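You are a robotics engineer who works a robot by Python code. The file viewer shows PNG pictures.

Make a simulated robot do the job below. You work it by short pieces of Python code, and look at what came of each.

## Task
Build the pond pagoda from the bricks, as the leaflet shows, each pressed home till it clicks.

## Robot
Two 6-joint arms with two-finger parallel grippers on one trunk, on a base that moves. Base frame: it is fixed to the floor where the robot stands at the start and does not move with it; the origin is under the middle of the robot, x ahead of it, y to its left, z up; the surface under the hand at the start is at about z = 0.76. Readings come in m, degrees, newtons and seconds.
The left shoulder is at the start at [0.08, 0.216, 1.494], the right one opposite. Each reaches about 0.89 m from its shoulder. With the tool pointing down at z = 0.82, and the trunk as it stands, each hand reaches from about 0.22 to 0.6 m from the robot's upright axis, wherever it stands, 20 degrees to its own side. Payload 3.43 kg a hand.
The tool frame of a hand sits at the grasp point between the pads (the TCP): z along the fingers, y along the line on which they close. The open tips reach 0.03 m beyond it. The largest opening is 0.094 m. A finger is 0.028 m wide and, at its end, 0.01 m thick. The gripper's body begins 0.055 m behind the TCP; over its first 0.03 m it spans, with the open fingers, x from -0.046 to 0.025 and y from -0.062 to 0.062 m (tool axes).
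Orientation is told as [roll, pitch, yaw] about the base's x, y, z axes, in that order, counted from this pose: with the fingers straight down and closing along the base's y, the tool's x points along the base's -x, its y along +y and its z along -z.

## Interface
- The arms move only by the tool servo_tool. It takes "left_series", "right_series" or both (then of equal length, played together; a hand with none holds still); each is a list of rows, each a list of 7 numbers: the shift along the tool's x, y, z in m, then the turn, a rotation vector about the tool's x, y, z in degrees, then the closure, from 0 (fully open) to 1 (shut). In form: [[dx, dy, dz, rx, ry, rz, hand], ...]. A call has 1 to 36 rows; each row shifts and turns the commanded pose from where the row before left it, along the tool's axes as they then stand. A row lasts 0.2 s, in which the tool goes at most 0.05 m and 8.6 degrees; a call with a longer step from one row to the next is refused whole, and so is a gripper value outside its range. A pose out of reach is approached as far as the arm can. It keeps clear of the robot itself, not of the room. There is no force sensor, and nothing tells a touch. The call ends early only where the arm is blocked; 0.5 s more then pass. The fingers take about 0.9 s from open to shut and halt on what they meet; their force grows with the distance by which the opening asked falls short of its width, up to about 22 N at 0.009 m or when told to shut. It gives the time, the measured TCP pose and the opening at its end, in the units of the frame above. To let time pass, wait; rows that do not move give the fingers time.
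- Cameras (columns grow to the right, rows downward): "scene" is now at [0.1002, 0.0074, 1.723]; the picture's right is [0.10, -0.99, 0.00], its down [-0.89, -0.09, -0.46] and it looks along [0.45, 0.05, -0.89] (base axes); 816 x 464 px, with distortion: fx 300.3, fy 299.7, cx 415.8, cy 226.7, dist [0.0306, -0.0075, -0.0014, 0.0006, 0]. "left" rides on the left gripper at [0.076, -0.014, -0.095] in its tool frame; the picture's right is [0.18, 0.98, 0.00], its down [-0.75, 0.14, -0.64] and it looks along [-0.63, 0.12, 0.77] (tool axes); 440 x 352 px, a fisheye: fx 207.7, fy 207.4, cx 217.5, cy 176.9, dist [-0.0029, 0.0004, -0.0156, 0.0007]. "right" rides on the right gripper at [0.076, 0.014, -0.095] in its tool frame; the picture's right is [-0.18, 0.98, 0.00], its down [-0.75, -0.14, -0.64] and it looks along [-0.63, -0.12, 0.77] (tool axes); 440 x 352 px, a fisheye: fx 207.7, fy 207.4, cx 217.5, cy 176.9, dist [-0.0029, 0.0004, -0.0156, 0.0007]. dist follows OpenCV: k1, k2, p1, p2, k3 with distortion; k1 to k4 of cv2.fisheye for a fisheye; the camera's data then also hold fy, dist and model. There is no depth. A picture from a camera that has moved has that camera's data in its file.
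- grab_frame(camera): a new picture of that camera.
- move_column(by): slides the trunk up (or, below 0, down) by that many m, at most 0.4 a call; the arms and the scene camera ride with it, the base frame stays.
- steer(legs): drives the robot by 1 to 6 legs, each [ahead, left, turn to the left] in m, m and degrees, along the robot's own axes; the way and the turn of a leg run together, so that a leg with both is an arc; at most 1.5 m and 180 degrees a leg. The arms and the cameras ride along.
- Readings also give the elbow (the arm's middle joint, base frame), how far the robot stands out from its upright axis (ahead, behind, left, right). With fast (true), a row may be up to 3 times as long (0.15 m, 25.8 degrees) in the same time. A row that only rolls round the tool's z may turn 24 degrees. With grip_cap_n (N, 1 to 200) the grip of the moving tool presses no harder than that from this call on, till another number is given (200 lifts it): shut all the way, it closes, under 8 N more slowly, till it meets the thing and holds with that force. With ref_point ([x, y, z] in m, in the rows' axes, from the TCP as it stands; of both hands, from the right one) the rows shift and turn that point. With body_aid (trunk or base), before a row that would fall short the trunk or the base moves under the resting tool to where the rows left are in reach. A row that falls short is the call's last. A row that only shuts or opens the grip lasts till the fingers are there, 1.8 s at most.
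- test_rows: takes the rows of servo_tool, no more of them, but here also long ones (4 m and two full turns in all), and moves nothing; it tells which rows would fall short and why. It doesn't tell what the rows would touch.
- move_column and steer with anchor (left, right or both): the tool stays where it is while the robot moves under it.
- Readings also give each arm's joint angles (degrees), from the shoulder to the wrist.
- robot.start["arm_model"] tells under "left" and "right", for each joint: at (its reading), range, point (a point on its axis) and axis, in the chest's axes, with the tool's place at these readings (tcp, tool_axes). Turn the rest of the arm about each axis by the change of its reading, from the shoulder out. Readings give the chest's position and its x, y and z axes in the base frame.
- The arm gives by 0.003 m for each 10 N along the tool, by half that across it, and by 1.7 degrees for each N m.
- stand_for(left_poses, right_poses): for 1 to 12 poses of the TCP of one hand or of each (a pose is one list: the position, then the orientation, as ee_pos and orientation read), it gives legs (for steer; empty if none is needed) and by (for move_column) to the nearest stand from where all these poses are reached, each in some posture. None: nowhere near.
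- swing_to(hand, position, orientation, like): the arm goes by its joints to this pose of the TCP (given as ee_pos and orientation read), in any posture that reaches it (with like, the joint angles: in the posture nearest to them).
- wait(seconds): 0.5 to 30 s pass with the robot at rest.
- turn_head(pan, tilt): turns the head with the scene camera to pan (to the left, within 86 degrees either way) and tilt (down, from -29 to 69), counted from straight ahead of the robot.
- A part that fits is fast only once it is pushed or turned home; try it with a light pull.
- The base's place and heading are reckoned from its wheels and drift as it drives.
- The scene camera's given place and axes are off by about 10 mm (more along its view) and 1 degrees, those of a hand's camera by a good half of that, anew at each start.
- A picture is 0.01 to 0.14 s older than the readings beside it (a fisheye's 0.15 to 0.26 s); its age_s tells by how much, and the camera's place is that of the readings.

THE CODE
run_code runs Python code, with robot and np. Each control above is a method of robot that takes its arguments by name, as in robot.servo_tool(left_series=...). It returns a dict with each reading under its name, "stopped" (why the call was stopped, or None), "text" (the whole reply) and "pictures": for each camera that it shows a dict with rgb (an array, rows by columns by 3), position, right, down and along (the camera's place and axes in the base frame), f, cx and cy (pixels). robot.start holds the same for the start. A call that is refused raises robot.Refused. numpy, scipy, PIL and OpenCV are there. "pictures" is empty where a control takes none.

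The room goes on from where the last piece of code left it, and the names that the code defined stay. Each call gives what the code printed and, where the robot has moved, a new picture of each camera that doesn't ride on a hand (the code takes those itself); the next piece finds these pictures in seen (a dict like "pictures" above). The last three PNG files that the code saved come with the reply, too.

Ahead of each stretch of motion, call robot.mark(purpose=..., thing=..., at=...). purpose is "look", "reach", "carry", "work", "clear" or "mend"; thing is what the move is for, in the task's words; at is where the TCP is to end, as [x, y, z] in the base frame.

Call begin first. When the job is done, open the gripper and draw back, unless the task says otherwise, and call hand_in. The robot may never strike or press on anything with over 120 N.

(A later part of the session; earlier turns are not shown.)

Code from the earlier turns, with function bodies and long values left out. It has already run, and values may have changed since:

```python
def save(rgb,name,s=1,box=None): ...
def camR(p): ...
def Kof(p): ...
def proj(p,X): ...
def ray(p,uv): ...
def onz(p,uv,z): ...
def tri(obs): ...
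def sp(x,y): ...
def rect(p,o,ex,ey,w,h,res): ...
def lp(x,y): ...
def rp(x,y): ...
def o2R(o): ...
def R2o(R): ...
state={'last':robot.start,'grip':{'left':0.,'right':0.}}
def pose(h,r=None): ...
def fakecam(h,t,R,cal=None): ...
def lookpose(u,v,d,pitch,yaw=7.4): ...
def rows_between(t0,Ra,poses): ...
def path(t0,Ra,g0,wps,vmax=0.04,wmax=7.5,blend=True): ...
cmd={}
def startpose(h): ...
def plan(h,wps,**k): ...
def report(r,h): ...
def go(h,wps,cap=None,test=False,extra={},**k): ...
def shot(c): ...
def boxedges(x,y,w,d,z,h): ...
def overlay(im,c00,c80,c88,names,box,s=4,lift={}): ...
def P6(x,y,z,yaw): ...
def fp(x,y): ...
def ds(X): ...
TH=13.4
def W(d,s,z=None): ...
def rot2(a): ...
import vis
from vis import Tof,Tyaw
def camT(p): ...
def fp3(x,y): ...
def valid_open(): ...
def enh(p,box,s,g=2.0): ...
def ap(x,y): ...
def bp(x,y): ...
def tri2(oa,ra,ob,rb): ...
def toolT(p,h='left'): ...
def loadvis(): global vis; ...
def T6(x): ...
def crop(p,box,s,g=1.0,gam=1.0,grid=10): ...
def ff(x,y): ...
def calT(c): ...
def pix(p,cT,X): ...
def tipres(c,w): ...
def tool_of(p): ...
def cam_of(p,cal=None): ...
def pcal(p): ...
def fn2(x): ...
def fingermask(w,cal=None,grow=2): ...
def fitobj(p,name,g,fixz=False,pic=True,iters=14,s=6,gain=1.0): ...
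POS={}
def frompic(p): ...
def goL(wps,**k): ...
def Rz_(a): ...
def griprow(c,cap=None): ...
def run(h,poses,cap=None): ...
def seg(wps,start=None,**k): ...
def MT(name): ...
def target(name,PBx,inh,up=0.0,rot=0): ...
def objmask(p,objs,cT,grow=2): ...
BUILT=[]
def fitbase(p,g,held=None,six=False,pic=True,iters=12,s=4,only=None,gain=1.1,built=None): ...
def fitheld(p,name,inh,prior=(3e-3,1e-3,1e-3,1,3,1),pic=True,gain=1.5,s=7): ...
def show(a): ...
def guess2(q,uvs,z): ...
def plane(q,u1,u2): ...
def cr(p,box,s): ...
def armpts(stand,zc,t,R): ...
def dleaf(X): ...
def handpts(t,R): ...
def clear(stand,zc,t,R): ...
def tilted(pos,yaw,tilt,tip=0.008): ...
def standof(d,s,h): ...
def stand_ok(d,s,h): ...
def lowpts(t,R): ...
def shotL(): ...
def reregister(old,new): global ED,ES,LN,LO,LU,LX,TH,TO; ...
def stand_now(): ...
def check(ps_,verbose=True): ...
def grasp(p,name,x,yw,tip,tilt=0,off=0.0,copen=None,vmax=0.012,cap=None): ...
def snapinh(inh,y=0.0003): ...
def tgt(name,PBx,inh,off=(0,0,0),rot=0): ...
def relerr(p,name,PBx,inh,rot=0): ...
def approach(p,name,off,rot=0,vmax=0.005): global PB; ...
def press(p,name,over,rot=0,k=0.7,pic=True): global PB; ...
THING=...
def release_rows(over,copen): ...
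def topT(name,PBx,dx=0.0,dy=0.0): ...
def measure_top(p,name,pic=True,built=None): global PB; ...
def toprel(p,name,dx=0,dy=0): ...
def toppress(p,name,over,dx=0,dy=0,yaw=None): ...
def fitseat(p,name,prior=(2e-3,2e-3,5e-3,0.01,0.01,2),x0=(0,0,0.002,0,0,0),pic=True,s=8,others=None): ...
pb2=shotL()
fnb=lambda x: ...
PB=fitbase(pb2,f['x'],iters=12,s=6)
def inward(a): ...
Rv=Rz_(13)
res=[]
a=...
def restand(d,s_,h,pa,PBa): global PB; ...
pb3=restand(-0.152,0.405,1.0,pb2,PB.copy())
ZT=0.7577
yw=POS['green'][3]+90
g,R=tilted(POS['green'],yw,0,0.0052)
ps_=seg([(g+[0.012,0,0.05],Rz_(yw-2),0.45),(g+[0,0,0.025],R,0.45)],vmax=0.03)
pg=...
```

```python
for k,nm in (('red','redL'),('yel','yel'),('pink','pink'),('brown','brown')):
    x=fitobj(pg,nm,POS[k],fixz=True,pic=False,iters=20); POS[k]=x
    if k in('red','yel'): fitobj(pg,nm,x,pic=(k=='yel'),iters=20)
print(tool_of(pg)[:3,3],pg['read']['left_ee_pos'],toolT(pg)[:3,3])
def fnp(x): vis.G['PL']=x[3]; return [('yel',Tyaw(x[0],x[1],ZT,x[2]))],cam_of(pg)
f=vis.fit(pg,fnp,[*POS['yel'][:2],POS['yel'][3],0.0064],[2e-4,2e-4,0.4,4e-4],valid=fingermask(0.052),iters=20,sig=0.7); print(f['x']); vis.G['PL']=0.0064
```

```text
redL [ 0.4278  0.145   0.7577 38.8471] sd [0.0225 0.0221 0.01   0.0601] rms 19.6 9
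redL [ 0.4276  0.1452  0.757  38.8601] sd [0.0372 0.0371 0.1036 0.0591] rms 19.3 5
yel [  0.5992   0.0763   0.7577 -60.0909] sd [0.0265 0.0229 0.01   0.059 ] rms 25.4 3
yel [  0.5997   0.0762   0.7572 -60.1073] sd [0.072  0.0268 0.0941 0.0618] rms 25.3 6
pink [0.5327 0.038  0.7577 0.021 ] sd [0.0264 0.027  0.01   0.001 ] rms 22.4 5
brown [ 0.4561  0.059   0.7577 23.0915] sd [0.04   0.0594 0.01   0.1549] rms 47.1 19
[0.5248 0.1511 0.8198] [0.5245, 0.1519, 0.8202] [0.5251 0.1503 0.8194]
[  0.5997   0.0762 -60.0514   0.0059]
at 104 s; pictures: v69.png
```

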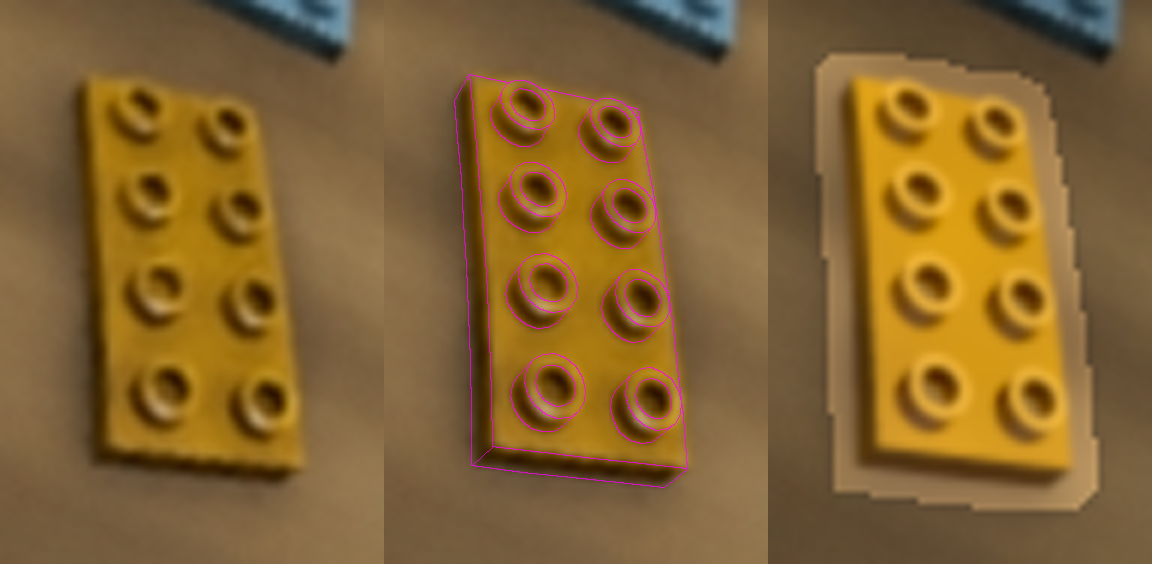

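```python
ZT=0.7574
for k in POS: POS[k][2]=ZT
xg=fitobj(pg,'green',POS['green'],fixz=True,pic=False)
out=grasp(pg,'green',xg,xg[3]+90,0.0050,vmax=0.01)
if out:
    pg2,INH=out
    for k,nm in (('red','redL'),('yel','yel')): fitobj(pg2,nm,POS[k],pic=False,iters=20)
```

```text
green [  0.5242   0.1513   0.7574 -57.1251] sd [0.04   0.0442 0.01   0.1814] rms 12.5 5
5 rows {'leaf': 0.138, 'wall': 0.356, 'j4': 85.117, 'j6': 82.09, 'j1': 14.445} every row is in reach
left [0.5237 0.1509 0.7918] [-0.1, -0.2, 33.1] w 0.031 J [14.5, -7.4, 0.0, 85.2, 0.1, -77.5, 4.2] chest [0.2427, -0.2186, 1.4645] stopped None t 106.0
  err mm [-0.5169 -0.4142 -0.6   ] deg [ 0.025  -0.2222  0.2249]
tool [0.5248 0.1501 0.7913] aim [0.5242 0.1513 0.7924]
green [  0.5251   0.1505   0.7574 -56.8116] sd [0.0561 0.0771 0.01   0.1881] rms 16.7 13
in hand mm [-0.3294  0.2511 33.8605]
redL [ 0.4283  0.1448  0.7565 38.8122] sd [0.0253 0.0269 0.0602 0.0471] rms 29.3 12
yel [  0.6004   0.0759   0.7568 -60.0685] sd [0.0524 0.023  0.0562 0.0513] rms 30.7 11
at 106 s; pictures: scene, v70.png
```

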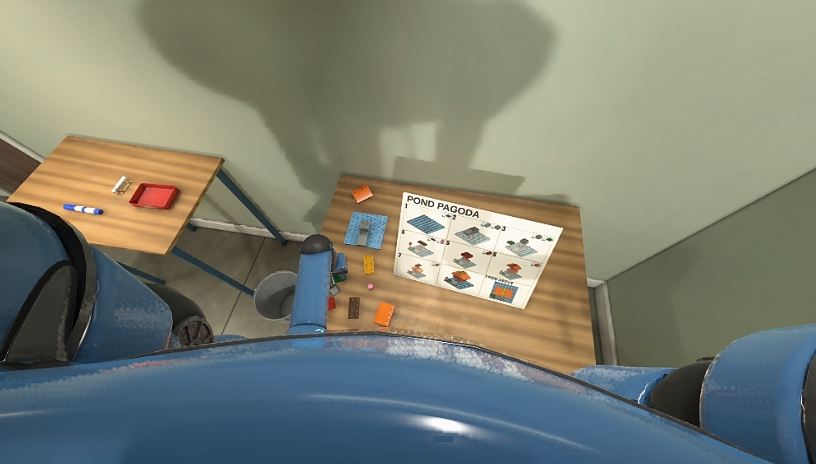

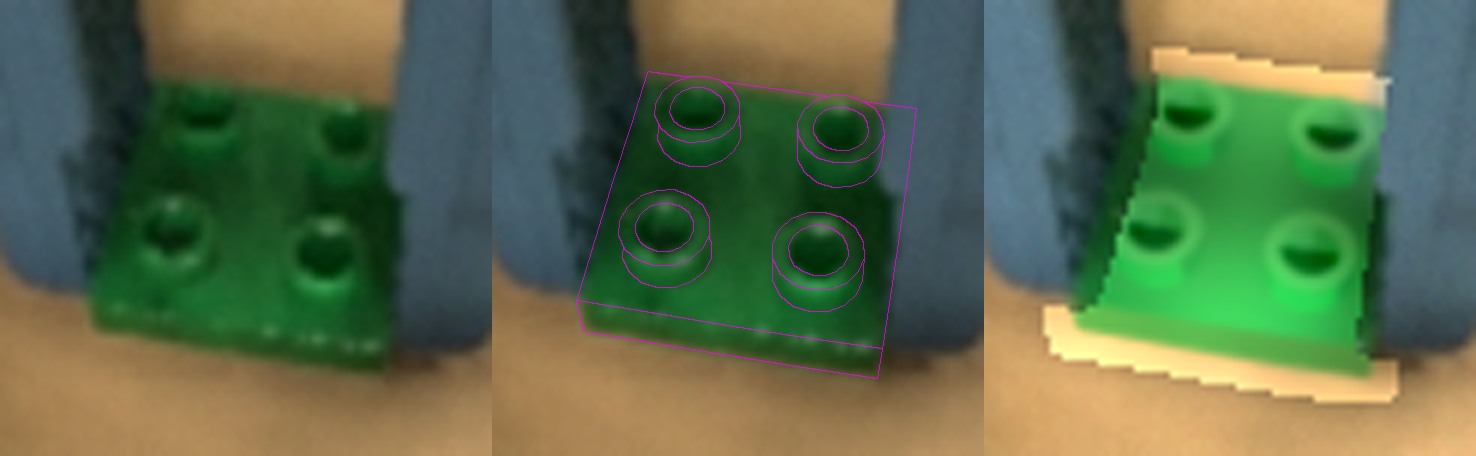

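```python
xx=fitobj(pg2,'green',[0.5251,0.1505,0.7568,-56.8],fixz=True,pic=False); INH=snapinh(np.linalg.inv(tool_of(pg2))@Tyaw(*xx),0.0003); print(INH); ROT=0
t,R=tgt('green',PB,INH,(-0.0015,0.0003,0.014),ROT); print(t,R2o(R))
frompic(pg2); t0,Ra=cmd['left']
ps_=seg([(t0+[0.003,0,0.025],Ra,1),(t0*0.5+t*0.5+[0,0.003,0.035],Rz_(21),1),(t+[-0.006,0.002,0.018],R,1),(t,R,1)],vmax=0.028)
if check(ps_):
    robot.mark(purpose='carry',thing=THING['green'],at=[float(v) for v in tgt('green',PB,INH,rot=ROT)[0]])
    run('left',ps_); p1=shotL(); PB=fitbase(p1,PB,('green',INH),s=5); relerr(p1,'green',PB,INH,ROT); h=fitheld(p1,'green',INH,prior=(2e-3,1e-3,1e-5,0.01,0.01,1)); h=fitheld(p1,'green',INH,prior=(2e-3,1e-3,2e-3,2,2,1),pic=False)
```

```text
green [  0.5253   0.1507   0.7568 -57.0695] sd [0.0507 0.0783 0.01   0.207 ] rms 16.5 13
[[-0.     -1.     -0.0039 -0.0006]
 [-1.      0.      0.      0.0003]
 [-0.      0.0039 -1.      0.0345]
 [ 0.      0.      0.      1.    ]]
[0.6561 0.1789 0.8116] [ 0.     -0.2216 12.3644]
8 rows {'leaf': 0.135, 'wall': 0.227, 'j4': 63.922, 'j6': 85.31, 'j1': 14.081} every row is in reach
left [0.6548 0.1787 0.8099] [0.1, 0.1, 12.1] w 0.031 J [9.0, 13.6, 0.0, 64.0, -0.1, -77.6, -11.2] chest [0.2425, -0.2186, 1.4645] stopped None t 108.1
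  err mm [-1.2724 -0.199  -1.733 ] deg [ 0.0296  0.3354 -0.2643]
base [  0.7143   0.1431   0.7562 -77.6947] sd [0.0301 0.0203 0.0378 0.0195] rms 79.8 10
  offset from seat mm [ 0.24 -1.62 13.14] deg [-0.33  0.14 -0.1 ]
held green d [ 0.4353  0.1048  0.0014  0.0004  0.0014 -0.0817] sd [0.0354 0.0702 0.01   0.01   0.01   0.2191] pos [-0.207   0.4048 34.4613] rms 21.0 11
held green d [-0.4999 -0.0591  1.2627  1.345   0.0332  0.8424] sd [0.1263 0.0996 0.184  0.4432 0.2247 0.3067] pos [-1.1422  0.2409 35.7226] rms 20.0 11
at 109 s; pictures: scene, v71.png, v72.png
```

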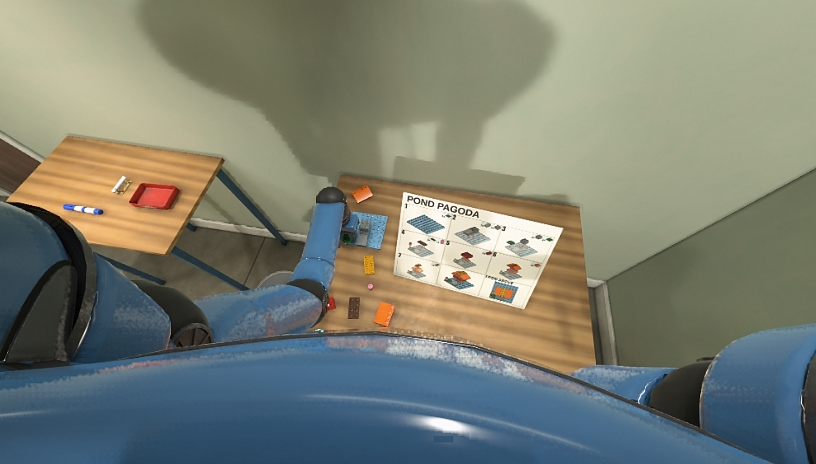

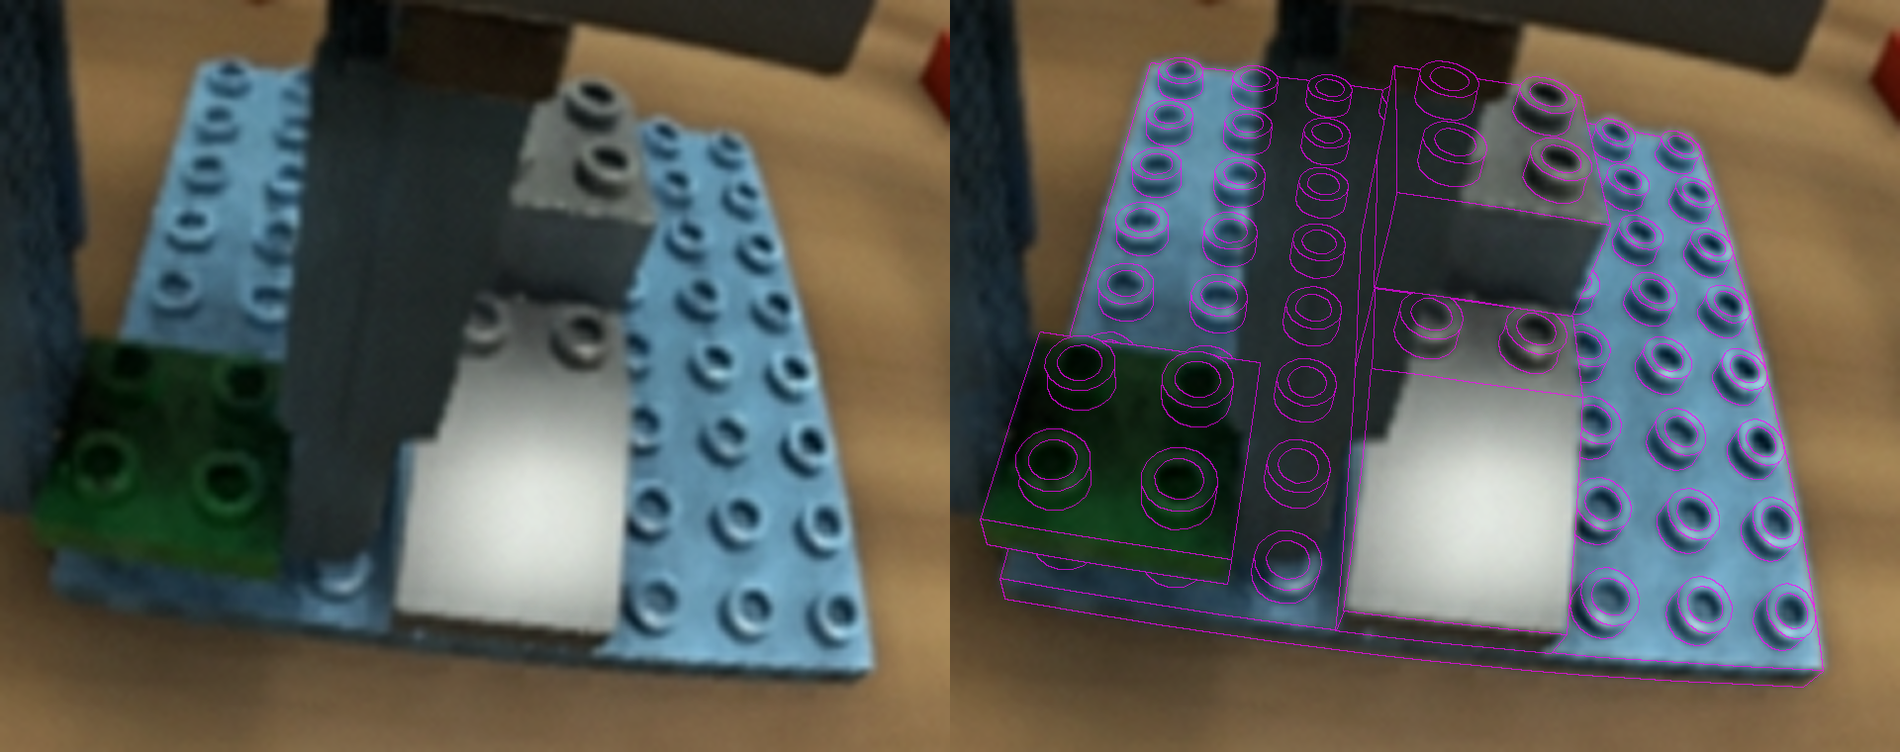

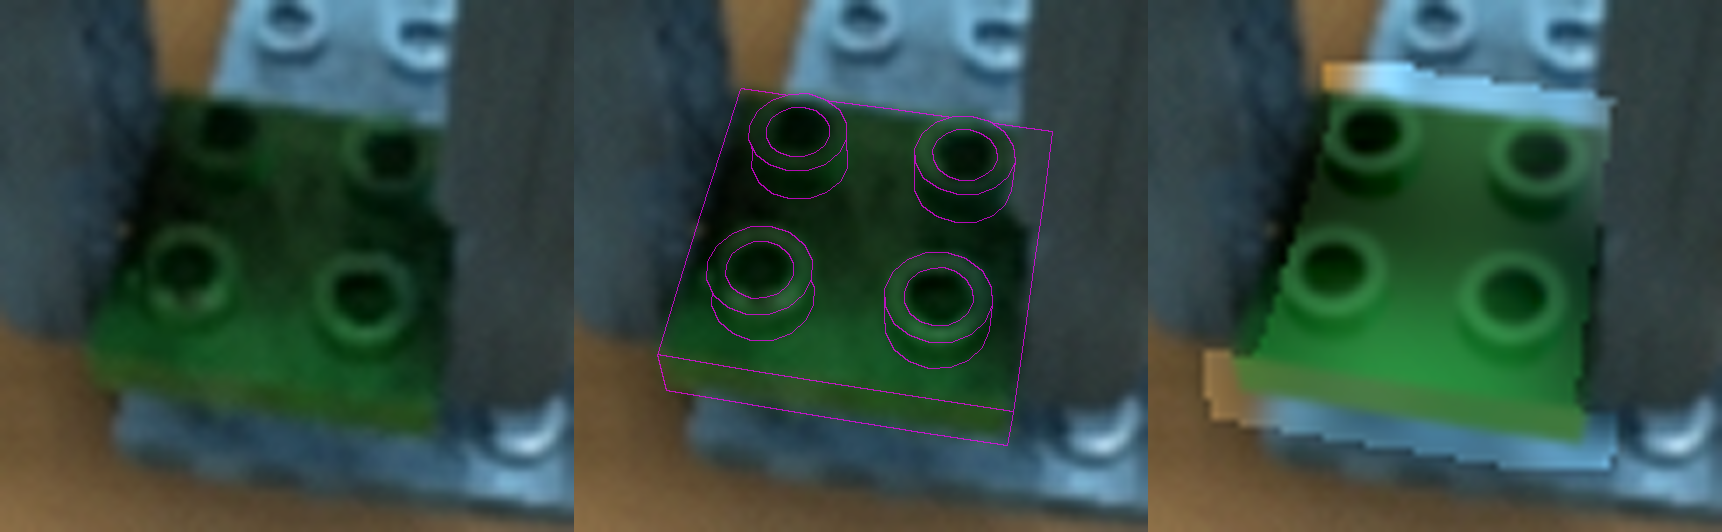

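```python
import inspect
p1=shot('left'); show(crop(p1,(0,0,440,352),3,1.2,grid=0)); print(relerr(p1,'green',PB,INH,0))
```

```text
  offset from seat mm [ 0.24 -1.62 13.14] deg [-0.33  0.14 -0.1 ]
(array([ 0.0002, -0.0016,  0.0131]), array([-0.3317,  0.1363, -0.1017]))
at 109 s; pictures: v73.png
```

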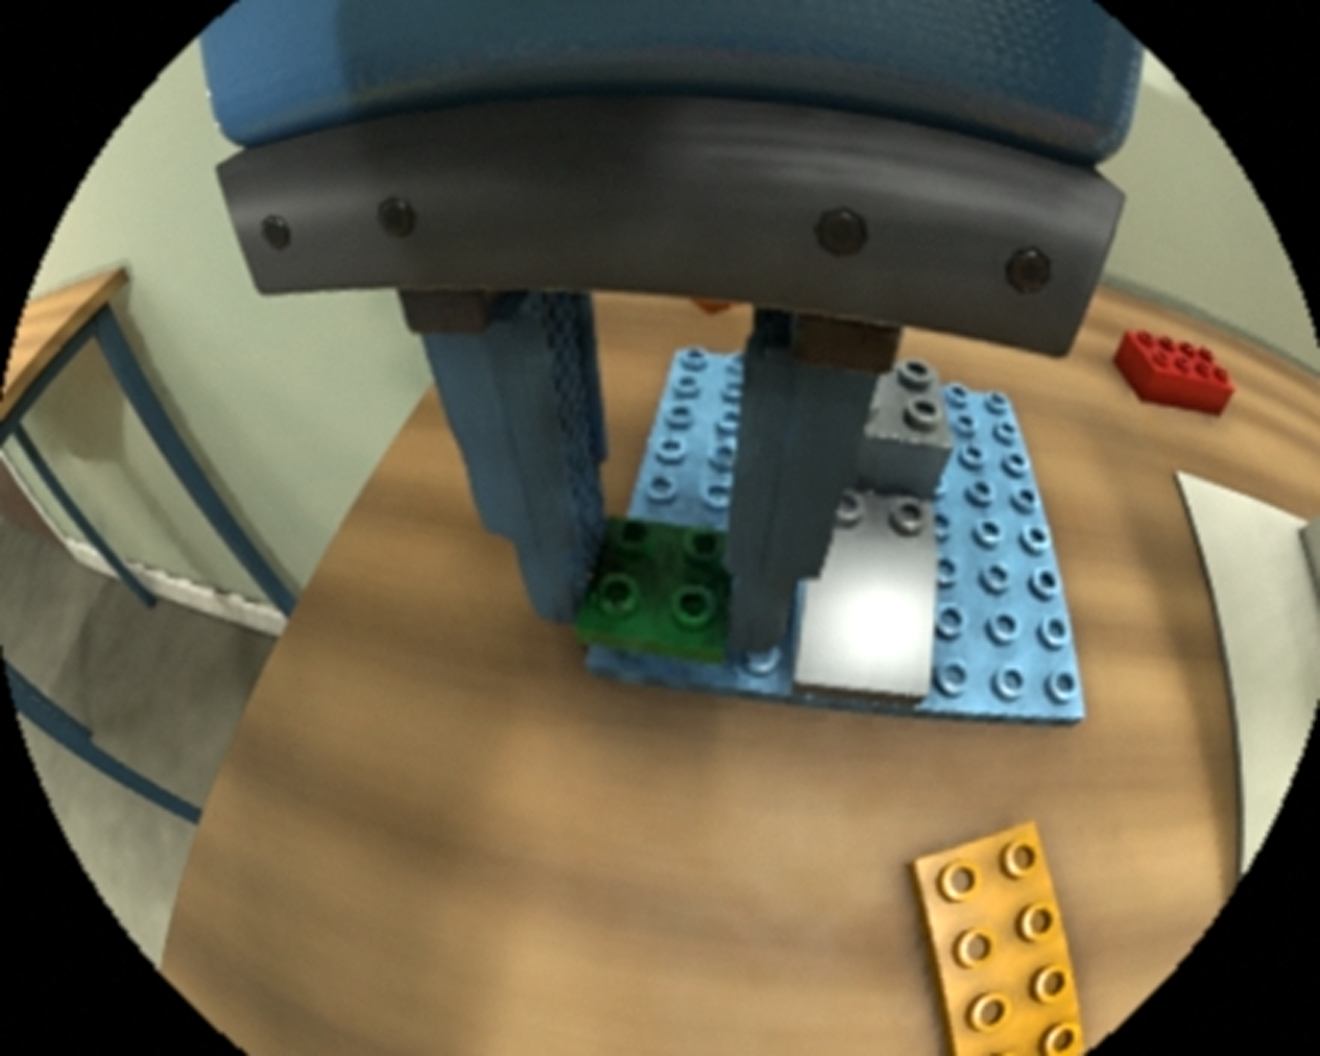

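```python
INH[0,3]=-0.00045
t_,_=tgt('green',PB,INH,(0,0,0),0)
robot.mark(purpose='carry',thing=THING['green'],at=[float(v) for v in t_])
p2,e,rv=approach(p1,'green',(0,0.0003,0.0055),0)
h2=fitheld(p2,'green',INH,prior=(3e-3,1e-3,1e-5,0.01,3,0.01))
show(crop(p2,(170,110,380,260),7,1.3))
```

```text
left [0.6567 0.179  0.804 ] [-0.3, -0.4, 12.1] w 0.031 J [9.3, 14.2, 0.0, 61.7, 0.4, -75.5, -11.6] chest [0.2427, -0.2185, 1.4645] stopped None t 109.5
  err mm [-0.2311 -0.3657  1.4064] deg [-0.2555 -0.2378 -0.2069]
base [  0.7139   0.1418   0.7569 -77.8279] sd [0.0282 0.0184 0.0342 0.017 ] rms 80.0 7
  offset from seat mm [-0.18  0.73  6.07] deg [ 0.22 -0.27 -0.06]
held green d [ 0.0209  0.0504  0.0014  0.0005  0.1999 -0.0007] sd [0.0411 0.0711 0.01   0.01   0.2655 0.01  ] pos [-0.4291  0.3504 34.4612] rms 29.8 11
at 110 s; pictures: scene, v74.png, v75.png
```

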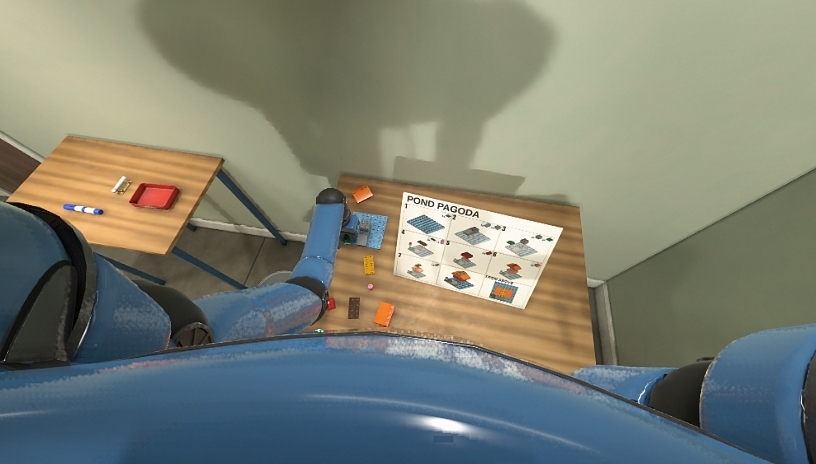

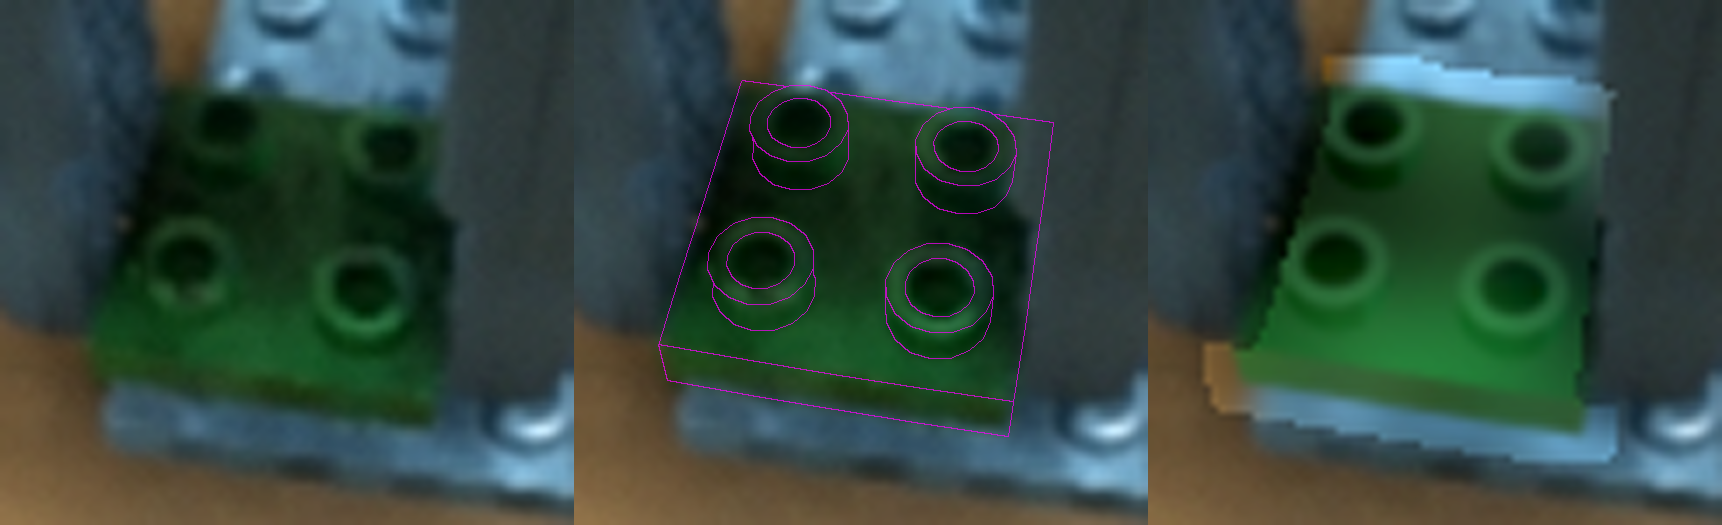

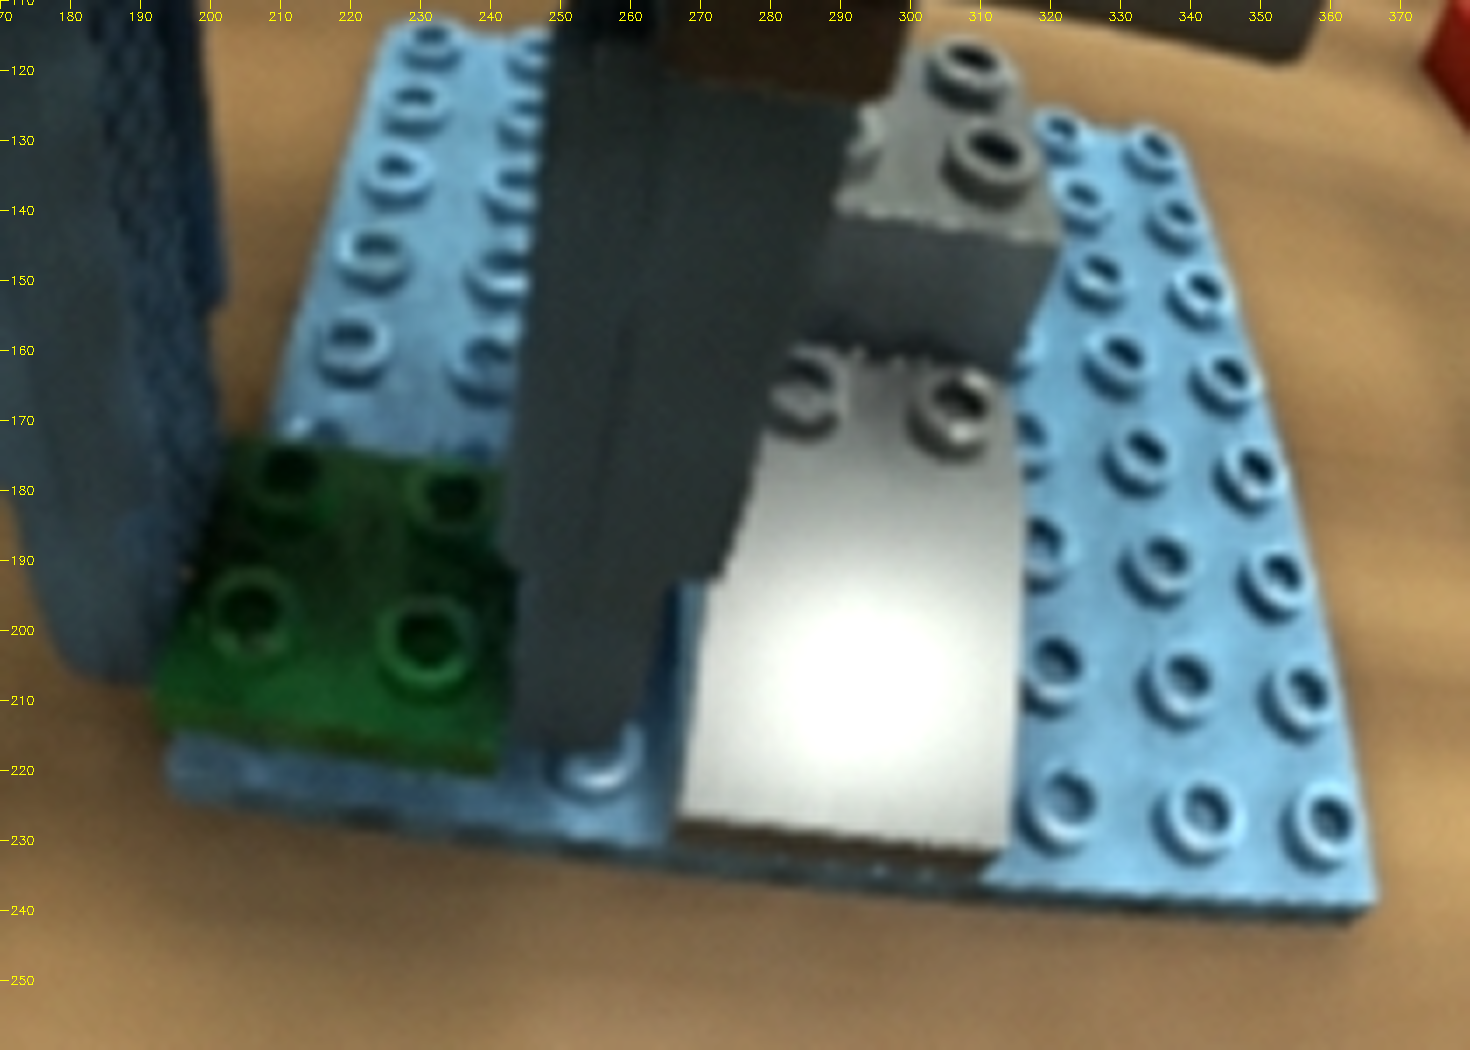

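```python
def press(p,name,over,rot=0,k=0.7,pic=True,aim=(0,0,0)):
    global PB
    frompic(p); t0,R=cmd['left']; t,_=tgt(name,PB,INH,aim,rot); tm=t0+(t-t0)*[k,k,0]
    robot.mark(purpose='work',thing=THING[name],at=[float(v) for v in t])
    zs=[0.0035,0.0015]+list(-np.linspace(0.001,over,int(np.ceil(over/0.003))+1))
    run('left',[(np.r_[tm[:2],t[2]+z],R,1) for z in zs])
    p2=shotL(); PB=fitbase(p2,PB,(name,INH),pic=pic,s=5); e,rv=relerr(p2,name,PB,INH,rot); return p2,e,rv
p3,e,rv=press(p2,'green',0.003,0,k=0.55)
h3=fitheld(p3,'green',INH,prior=(3e-3,1e-3,1e-3,1,3,1))
xs=fitseat(p3,'green',x0=(0,0,0.002,0,0,0))
```

```text
left [0.6565 0.1802 0.8021] [-0.1, -0.5, 12.2] w 0.031 J [9.4, 14.9, 0.0, 60.2, 0.3, -74.7, -11.6] chest [0.24, -0.2216, 1.4644] stopped None t 110.9
  err mm [-0.0557  1.8489  7.3915] deg [ 0.1791 -0.0187  0.0835]
base [  0.7142   0.142    0.7571 -77.7928] sd [0.0298 0.0192 0.0356 0.018 ] rms 81.9 6
  offset from seat mm [-1.13  0.68  4.07] deg [ 0.26 -0.19  0.02]
held green d [-1.2182  0.2643  1.8361  0.2542 -0.0248  0.0738] sd [0.1697 0.1054 0.2232 0.4948 0.3883 0.2952] pos [-1.6682  0.5643 36.2959] rms 24.6 11
green offset from seat [ 1.32 -6.58 12.13  0.   -0.    0.45] sd [0.15 0.21 0.38 0.01 0.01 0.27] 13
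at 111 s; pictures: scene, v76.png, v77.png, v78.png
```

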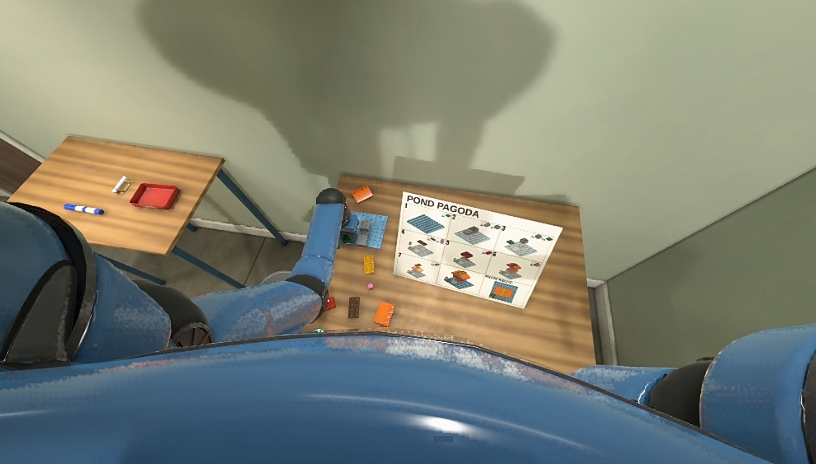

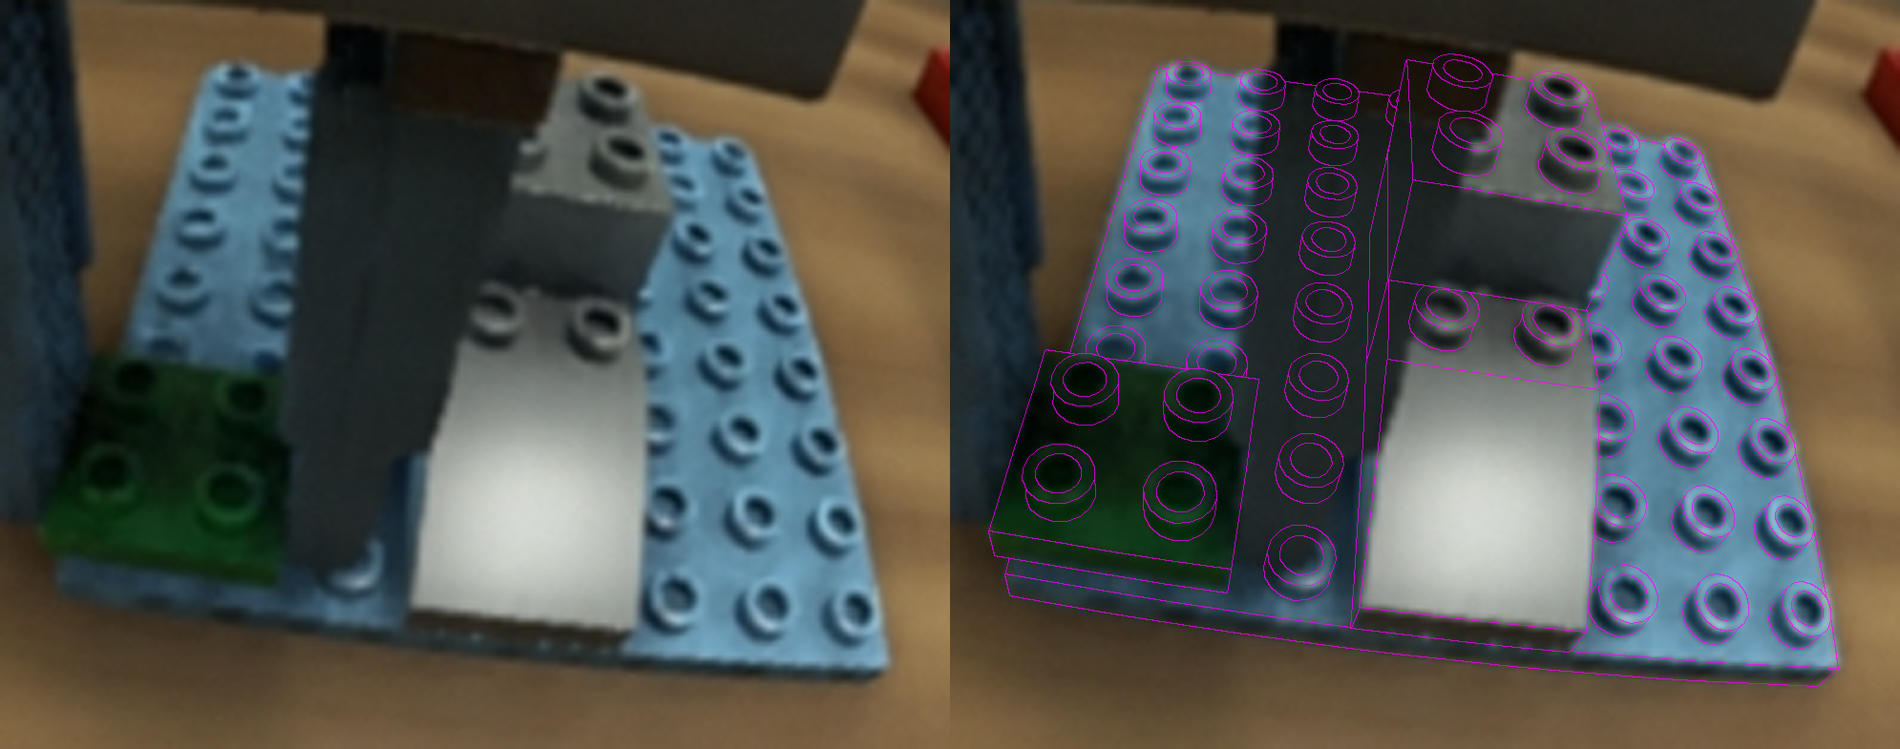

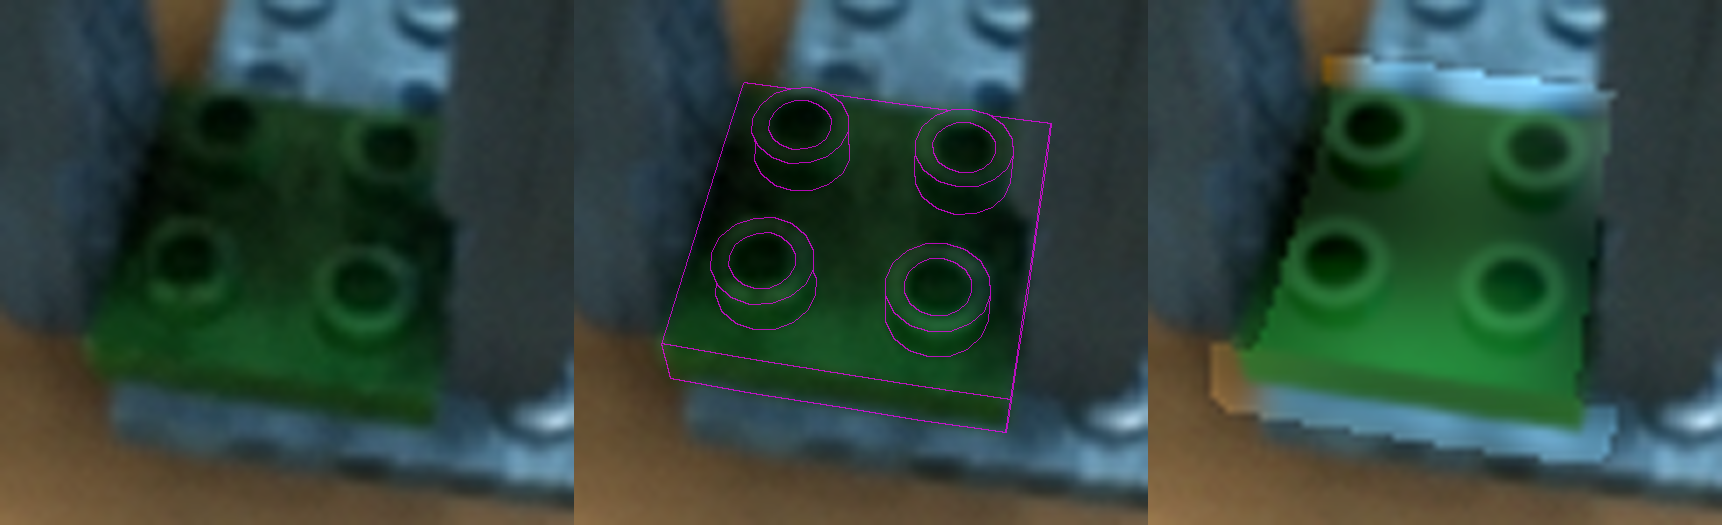

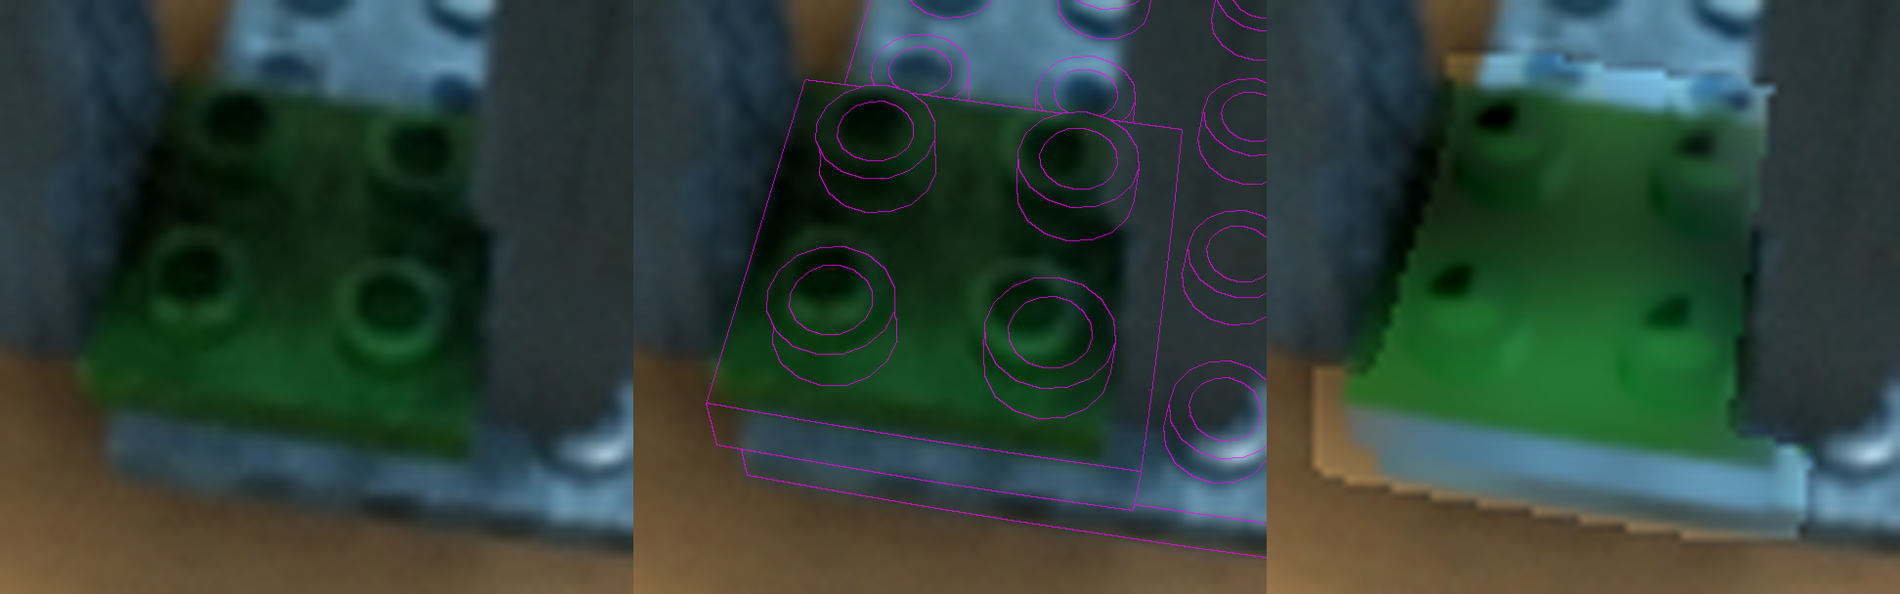

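```python
print([n for n in dir(vis) if not n.startswith('_')])
show(crop(p3,(225,150,305,240),16,1.8,0.8))
```

```text
['G', 'KIND', 'NL', 'Rot', 'Tof', 'Tyaw', 'cover', 'cv2', 'dense', 'draw', 'fish', 'fit', 'geom', 'labels', 'np', 'order', 'polys']
at 111 s; pictures: v79.png
```

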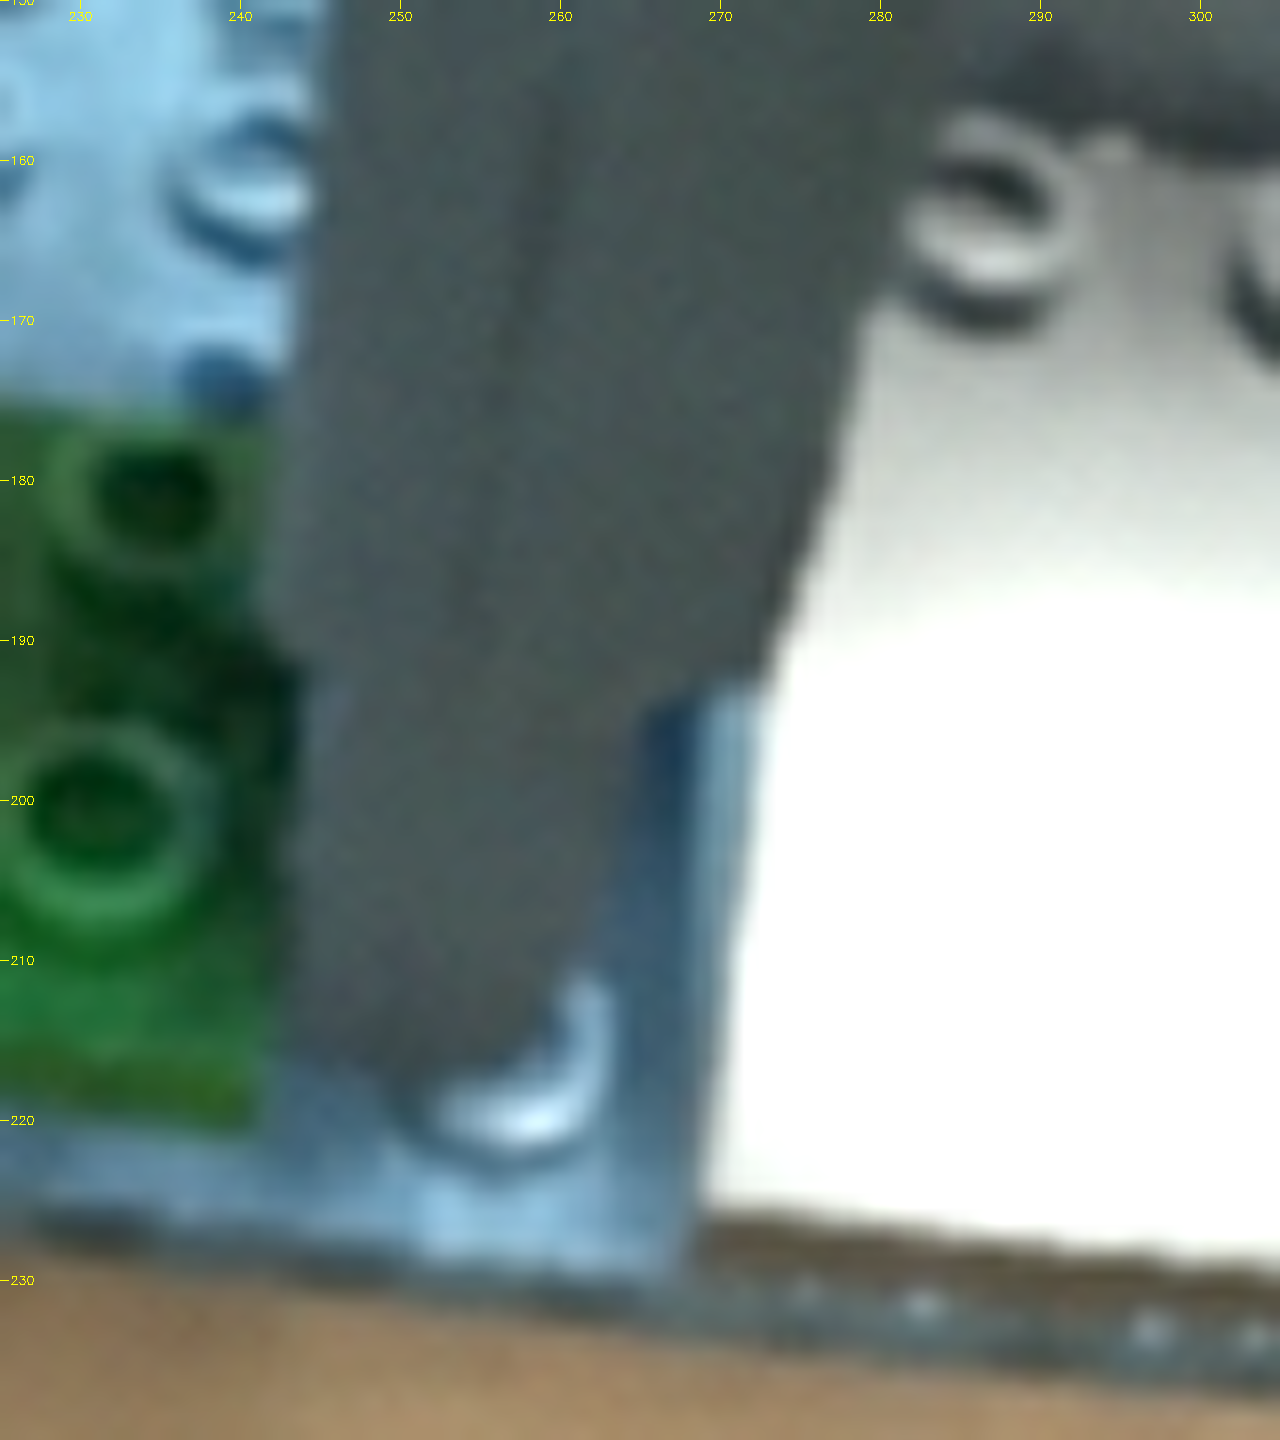

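```python
Rb=Tyaw(*PB)[:3,:3]
t0,R=cmd['left']
t1=t0+[0,0,0.0074+0.0012]
t2=t1+Rb@[0.0006,-0.0001,0]
robot.mark(purpose='mend',thing=THING['green'],at=[float(v) for v in t2])
run('left',[(t0+[0,0,0.005],R,1),(t1,R,1),(t2,R,1)])
p4=shotL(); PB=fitbase(p4,PB,('green',INH),pic=False); e,rv=relerr(p4,'green',PB,INH,0)
h2=fitheld(p4,'green',INH,prior=(3e-3,1e-3,1e-5,0.01,3,0.01))
```

```text
left [0.6565 0.1789 0.8034] [-0.2, -0.5, 12.2] w 0.031 J [9.3, 14.3, 0.0, 61.4, 0.4, -75.3, -11.5] chest [0.2422, -0.2178, 1.4655] stopped None t 112.3
  err mm [-0.0848  1.1565  0.0915] deg [ 0.0814 -0.0397  0.0827]
base [  0.7142   0.1419   0.7567 -77.8189] sd [0.0298 0.0185 0.0352 0.0183] rms 84.0 5
  offset from seat mm [-0.04  0.67  4.99] deg [ 0.21 -0.2  -0.03]
held green d [0.0405 0.0566 0.0006 0.0002 0.8815 0.0001] sd [0.0378 0.0686 0.01   0.01   0.2383 0.01  ] pos [-0.4095  0.3566 34.4604] rms 26.8 2
at 113 s; pictures: scene, v80.png
```

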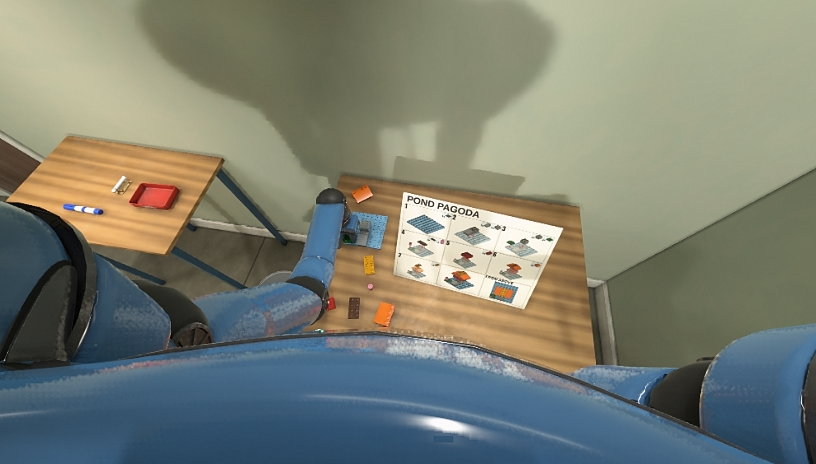

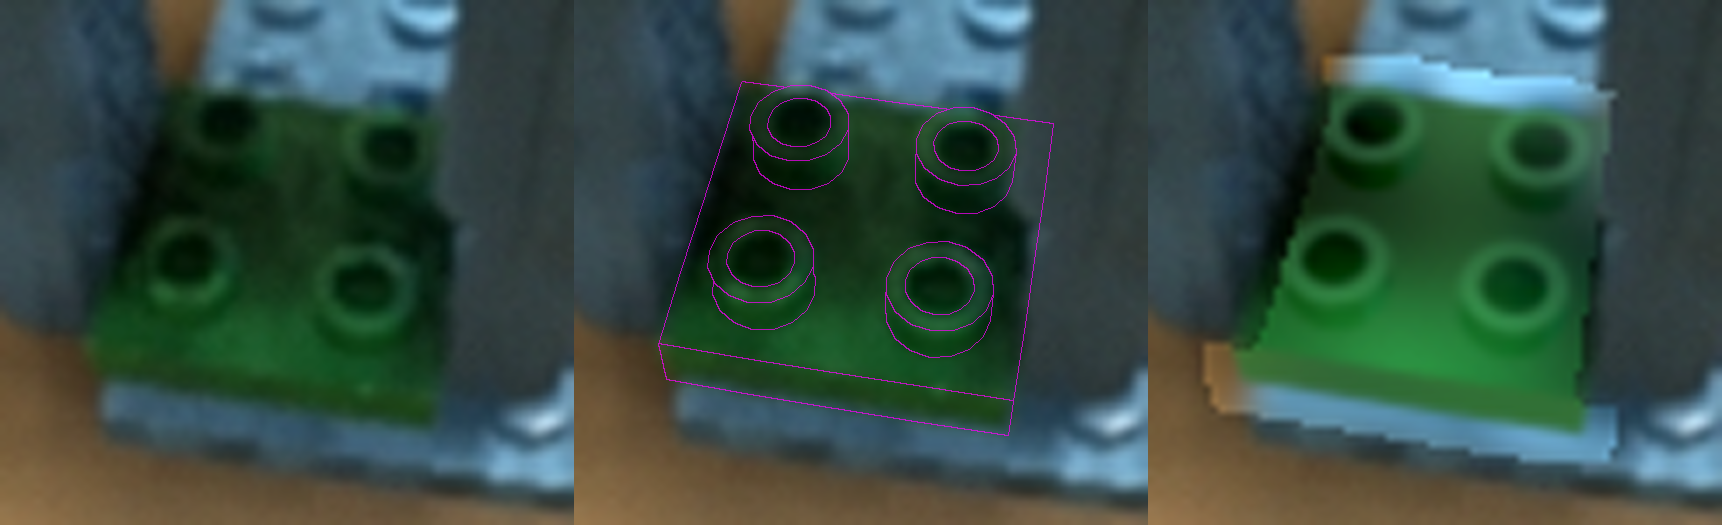

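```python
def nudge(name,e,dxy,zs,rot=0,pic=False,purpose='work'):
    """from the present commanded pose: shift by dxy (plate axes, mm) and go to the heights zs (mm over the seat), e = last measured free offset (m)"""
    global PB
    t0,R=cmd['left']; Rb=Tyaw(*PB)[:3,:3]; d=Rb@np.r_[dxy,0]*1e-3
    ps_=[(t0+d+[0,0,z*1e-3-e[2]],R,1) for z in zs]
    robot.mark(purpose=purpose,thing=THING[name],at=[float(v) for v in ps_[-1][0]])
    run('left',ps_); p=shotL(); PB=fitbase(p,PB,(name,INH),pic=pic,s=5); e2,rv=relerr(p,name,PB,INH,rot); return p,e2,rv
e4=e.copy()
p5,e,rv=nudge('green',e4,(0.1,-0.3),[4.2,3.0,1.5,0.0])
show(crop(p5,(180,150,290,240),12,1.5,0.9))
```

```text
left [0.6567 0.1806 0.8022] [-0.1, -0.5, 12.2] w 0.031 J [9.4, 14.5, 0.0, 60.6, 0.4, -74.7, -11.6] chest [0.2417, -0.2181, 1.4657] stopped None t 113.8
  err mm [0.3873 3.0176 3.8857] deg [ 0.1791 -0.0187  0.0835]
base [  0.7153   0.1429   0.7573 -78.0691] sd [0.03   0.0196 0.0356 0.0187] rms 84.0 11
  offset from seat mm [-0.01 -0.44  3.21] deg [ 0.24 -0.13  0.25]
at 114 s; pictures: scene, v81.png
```

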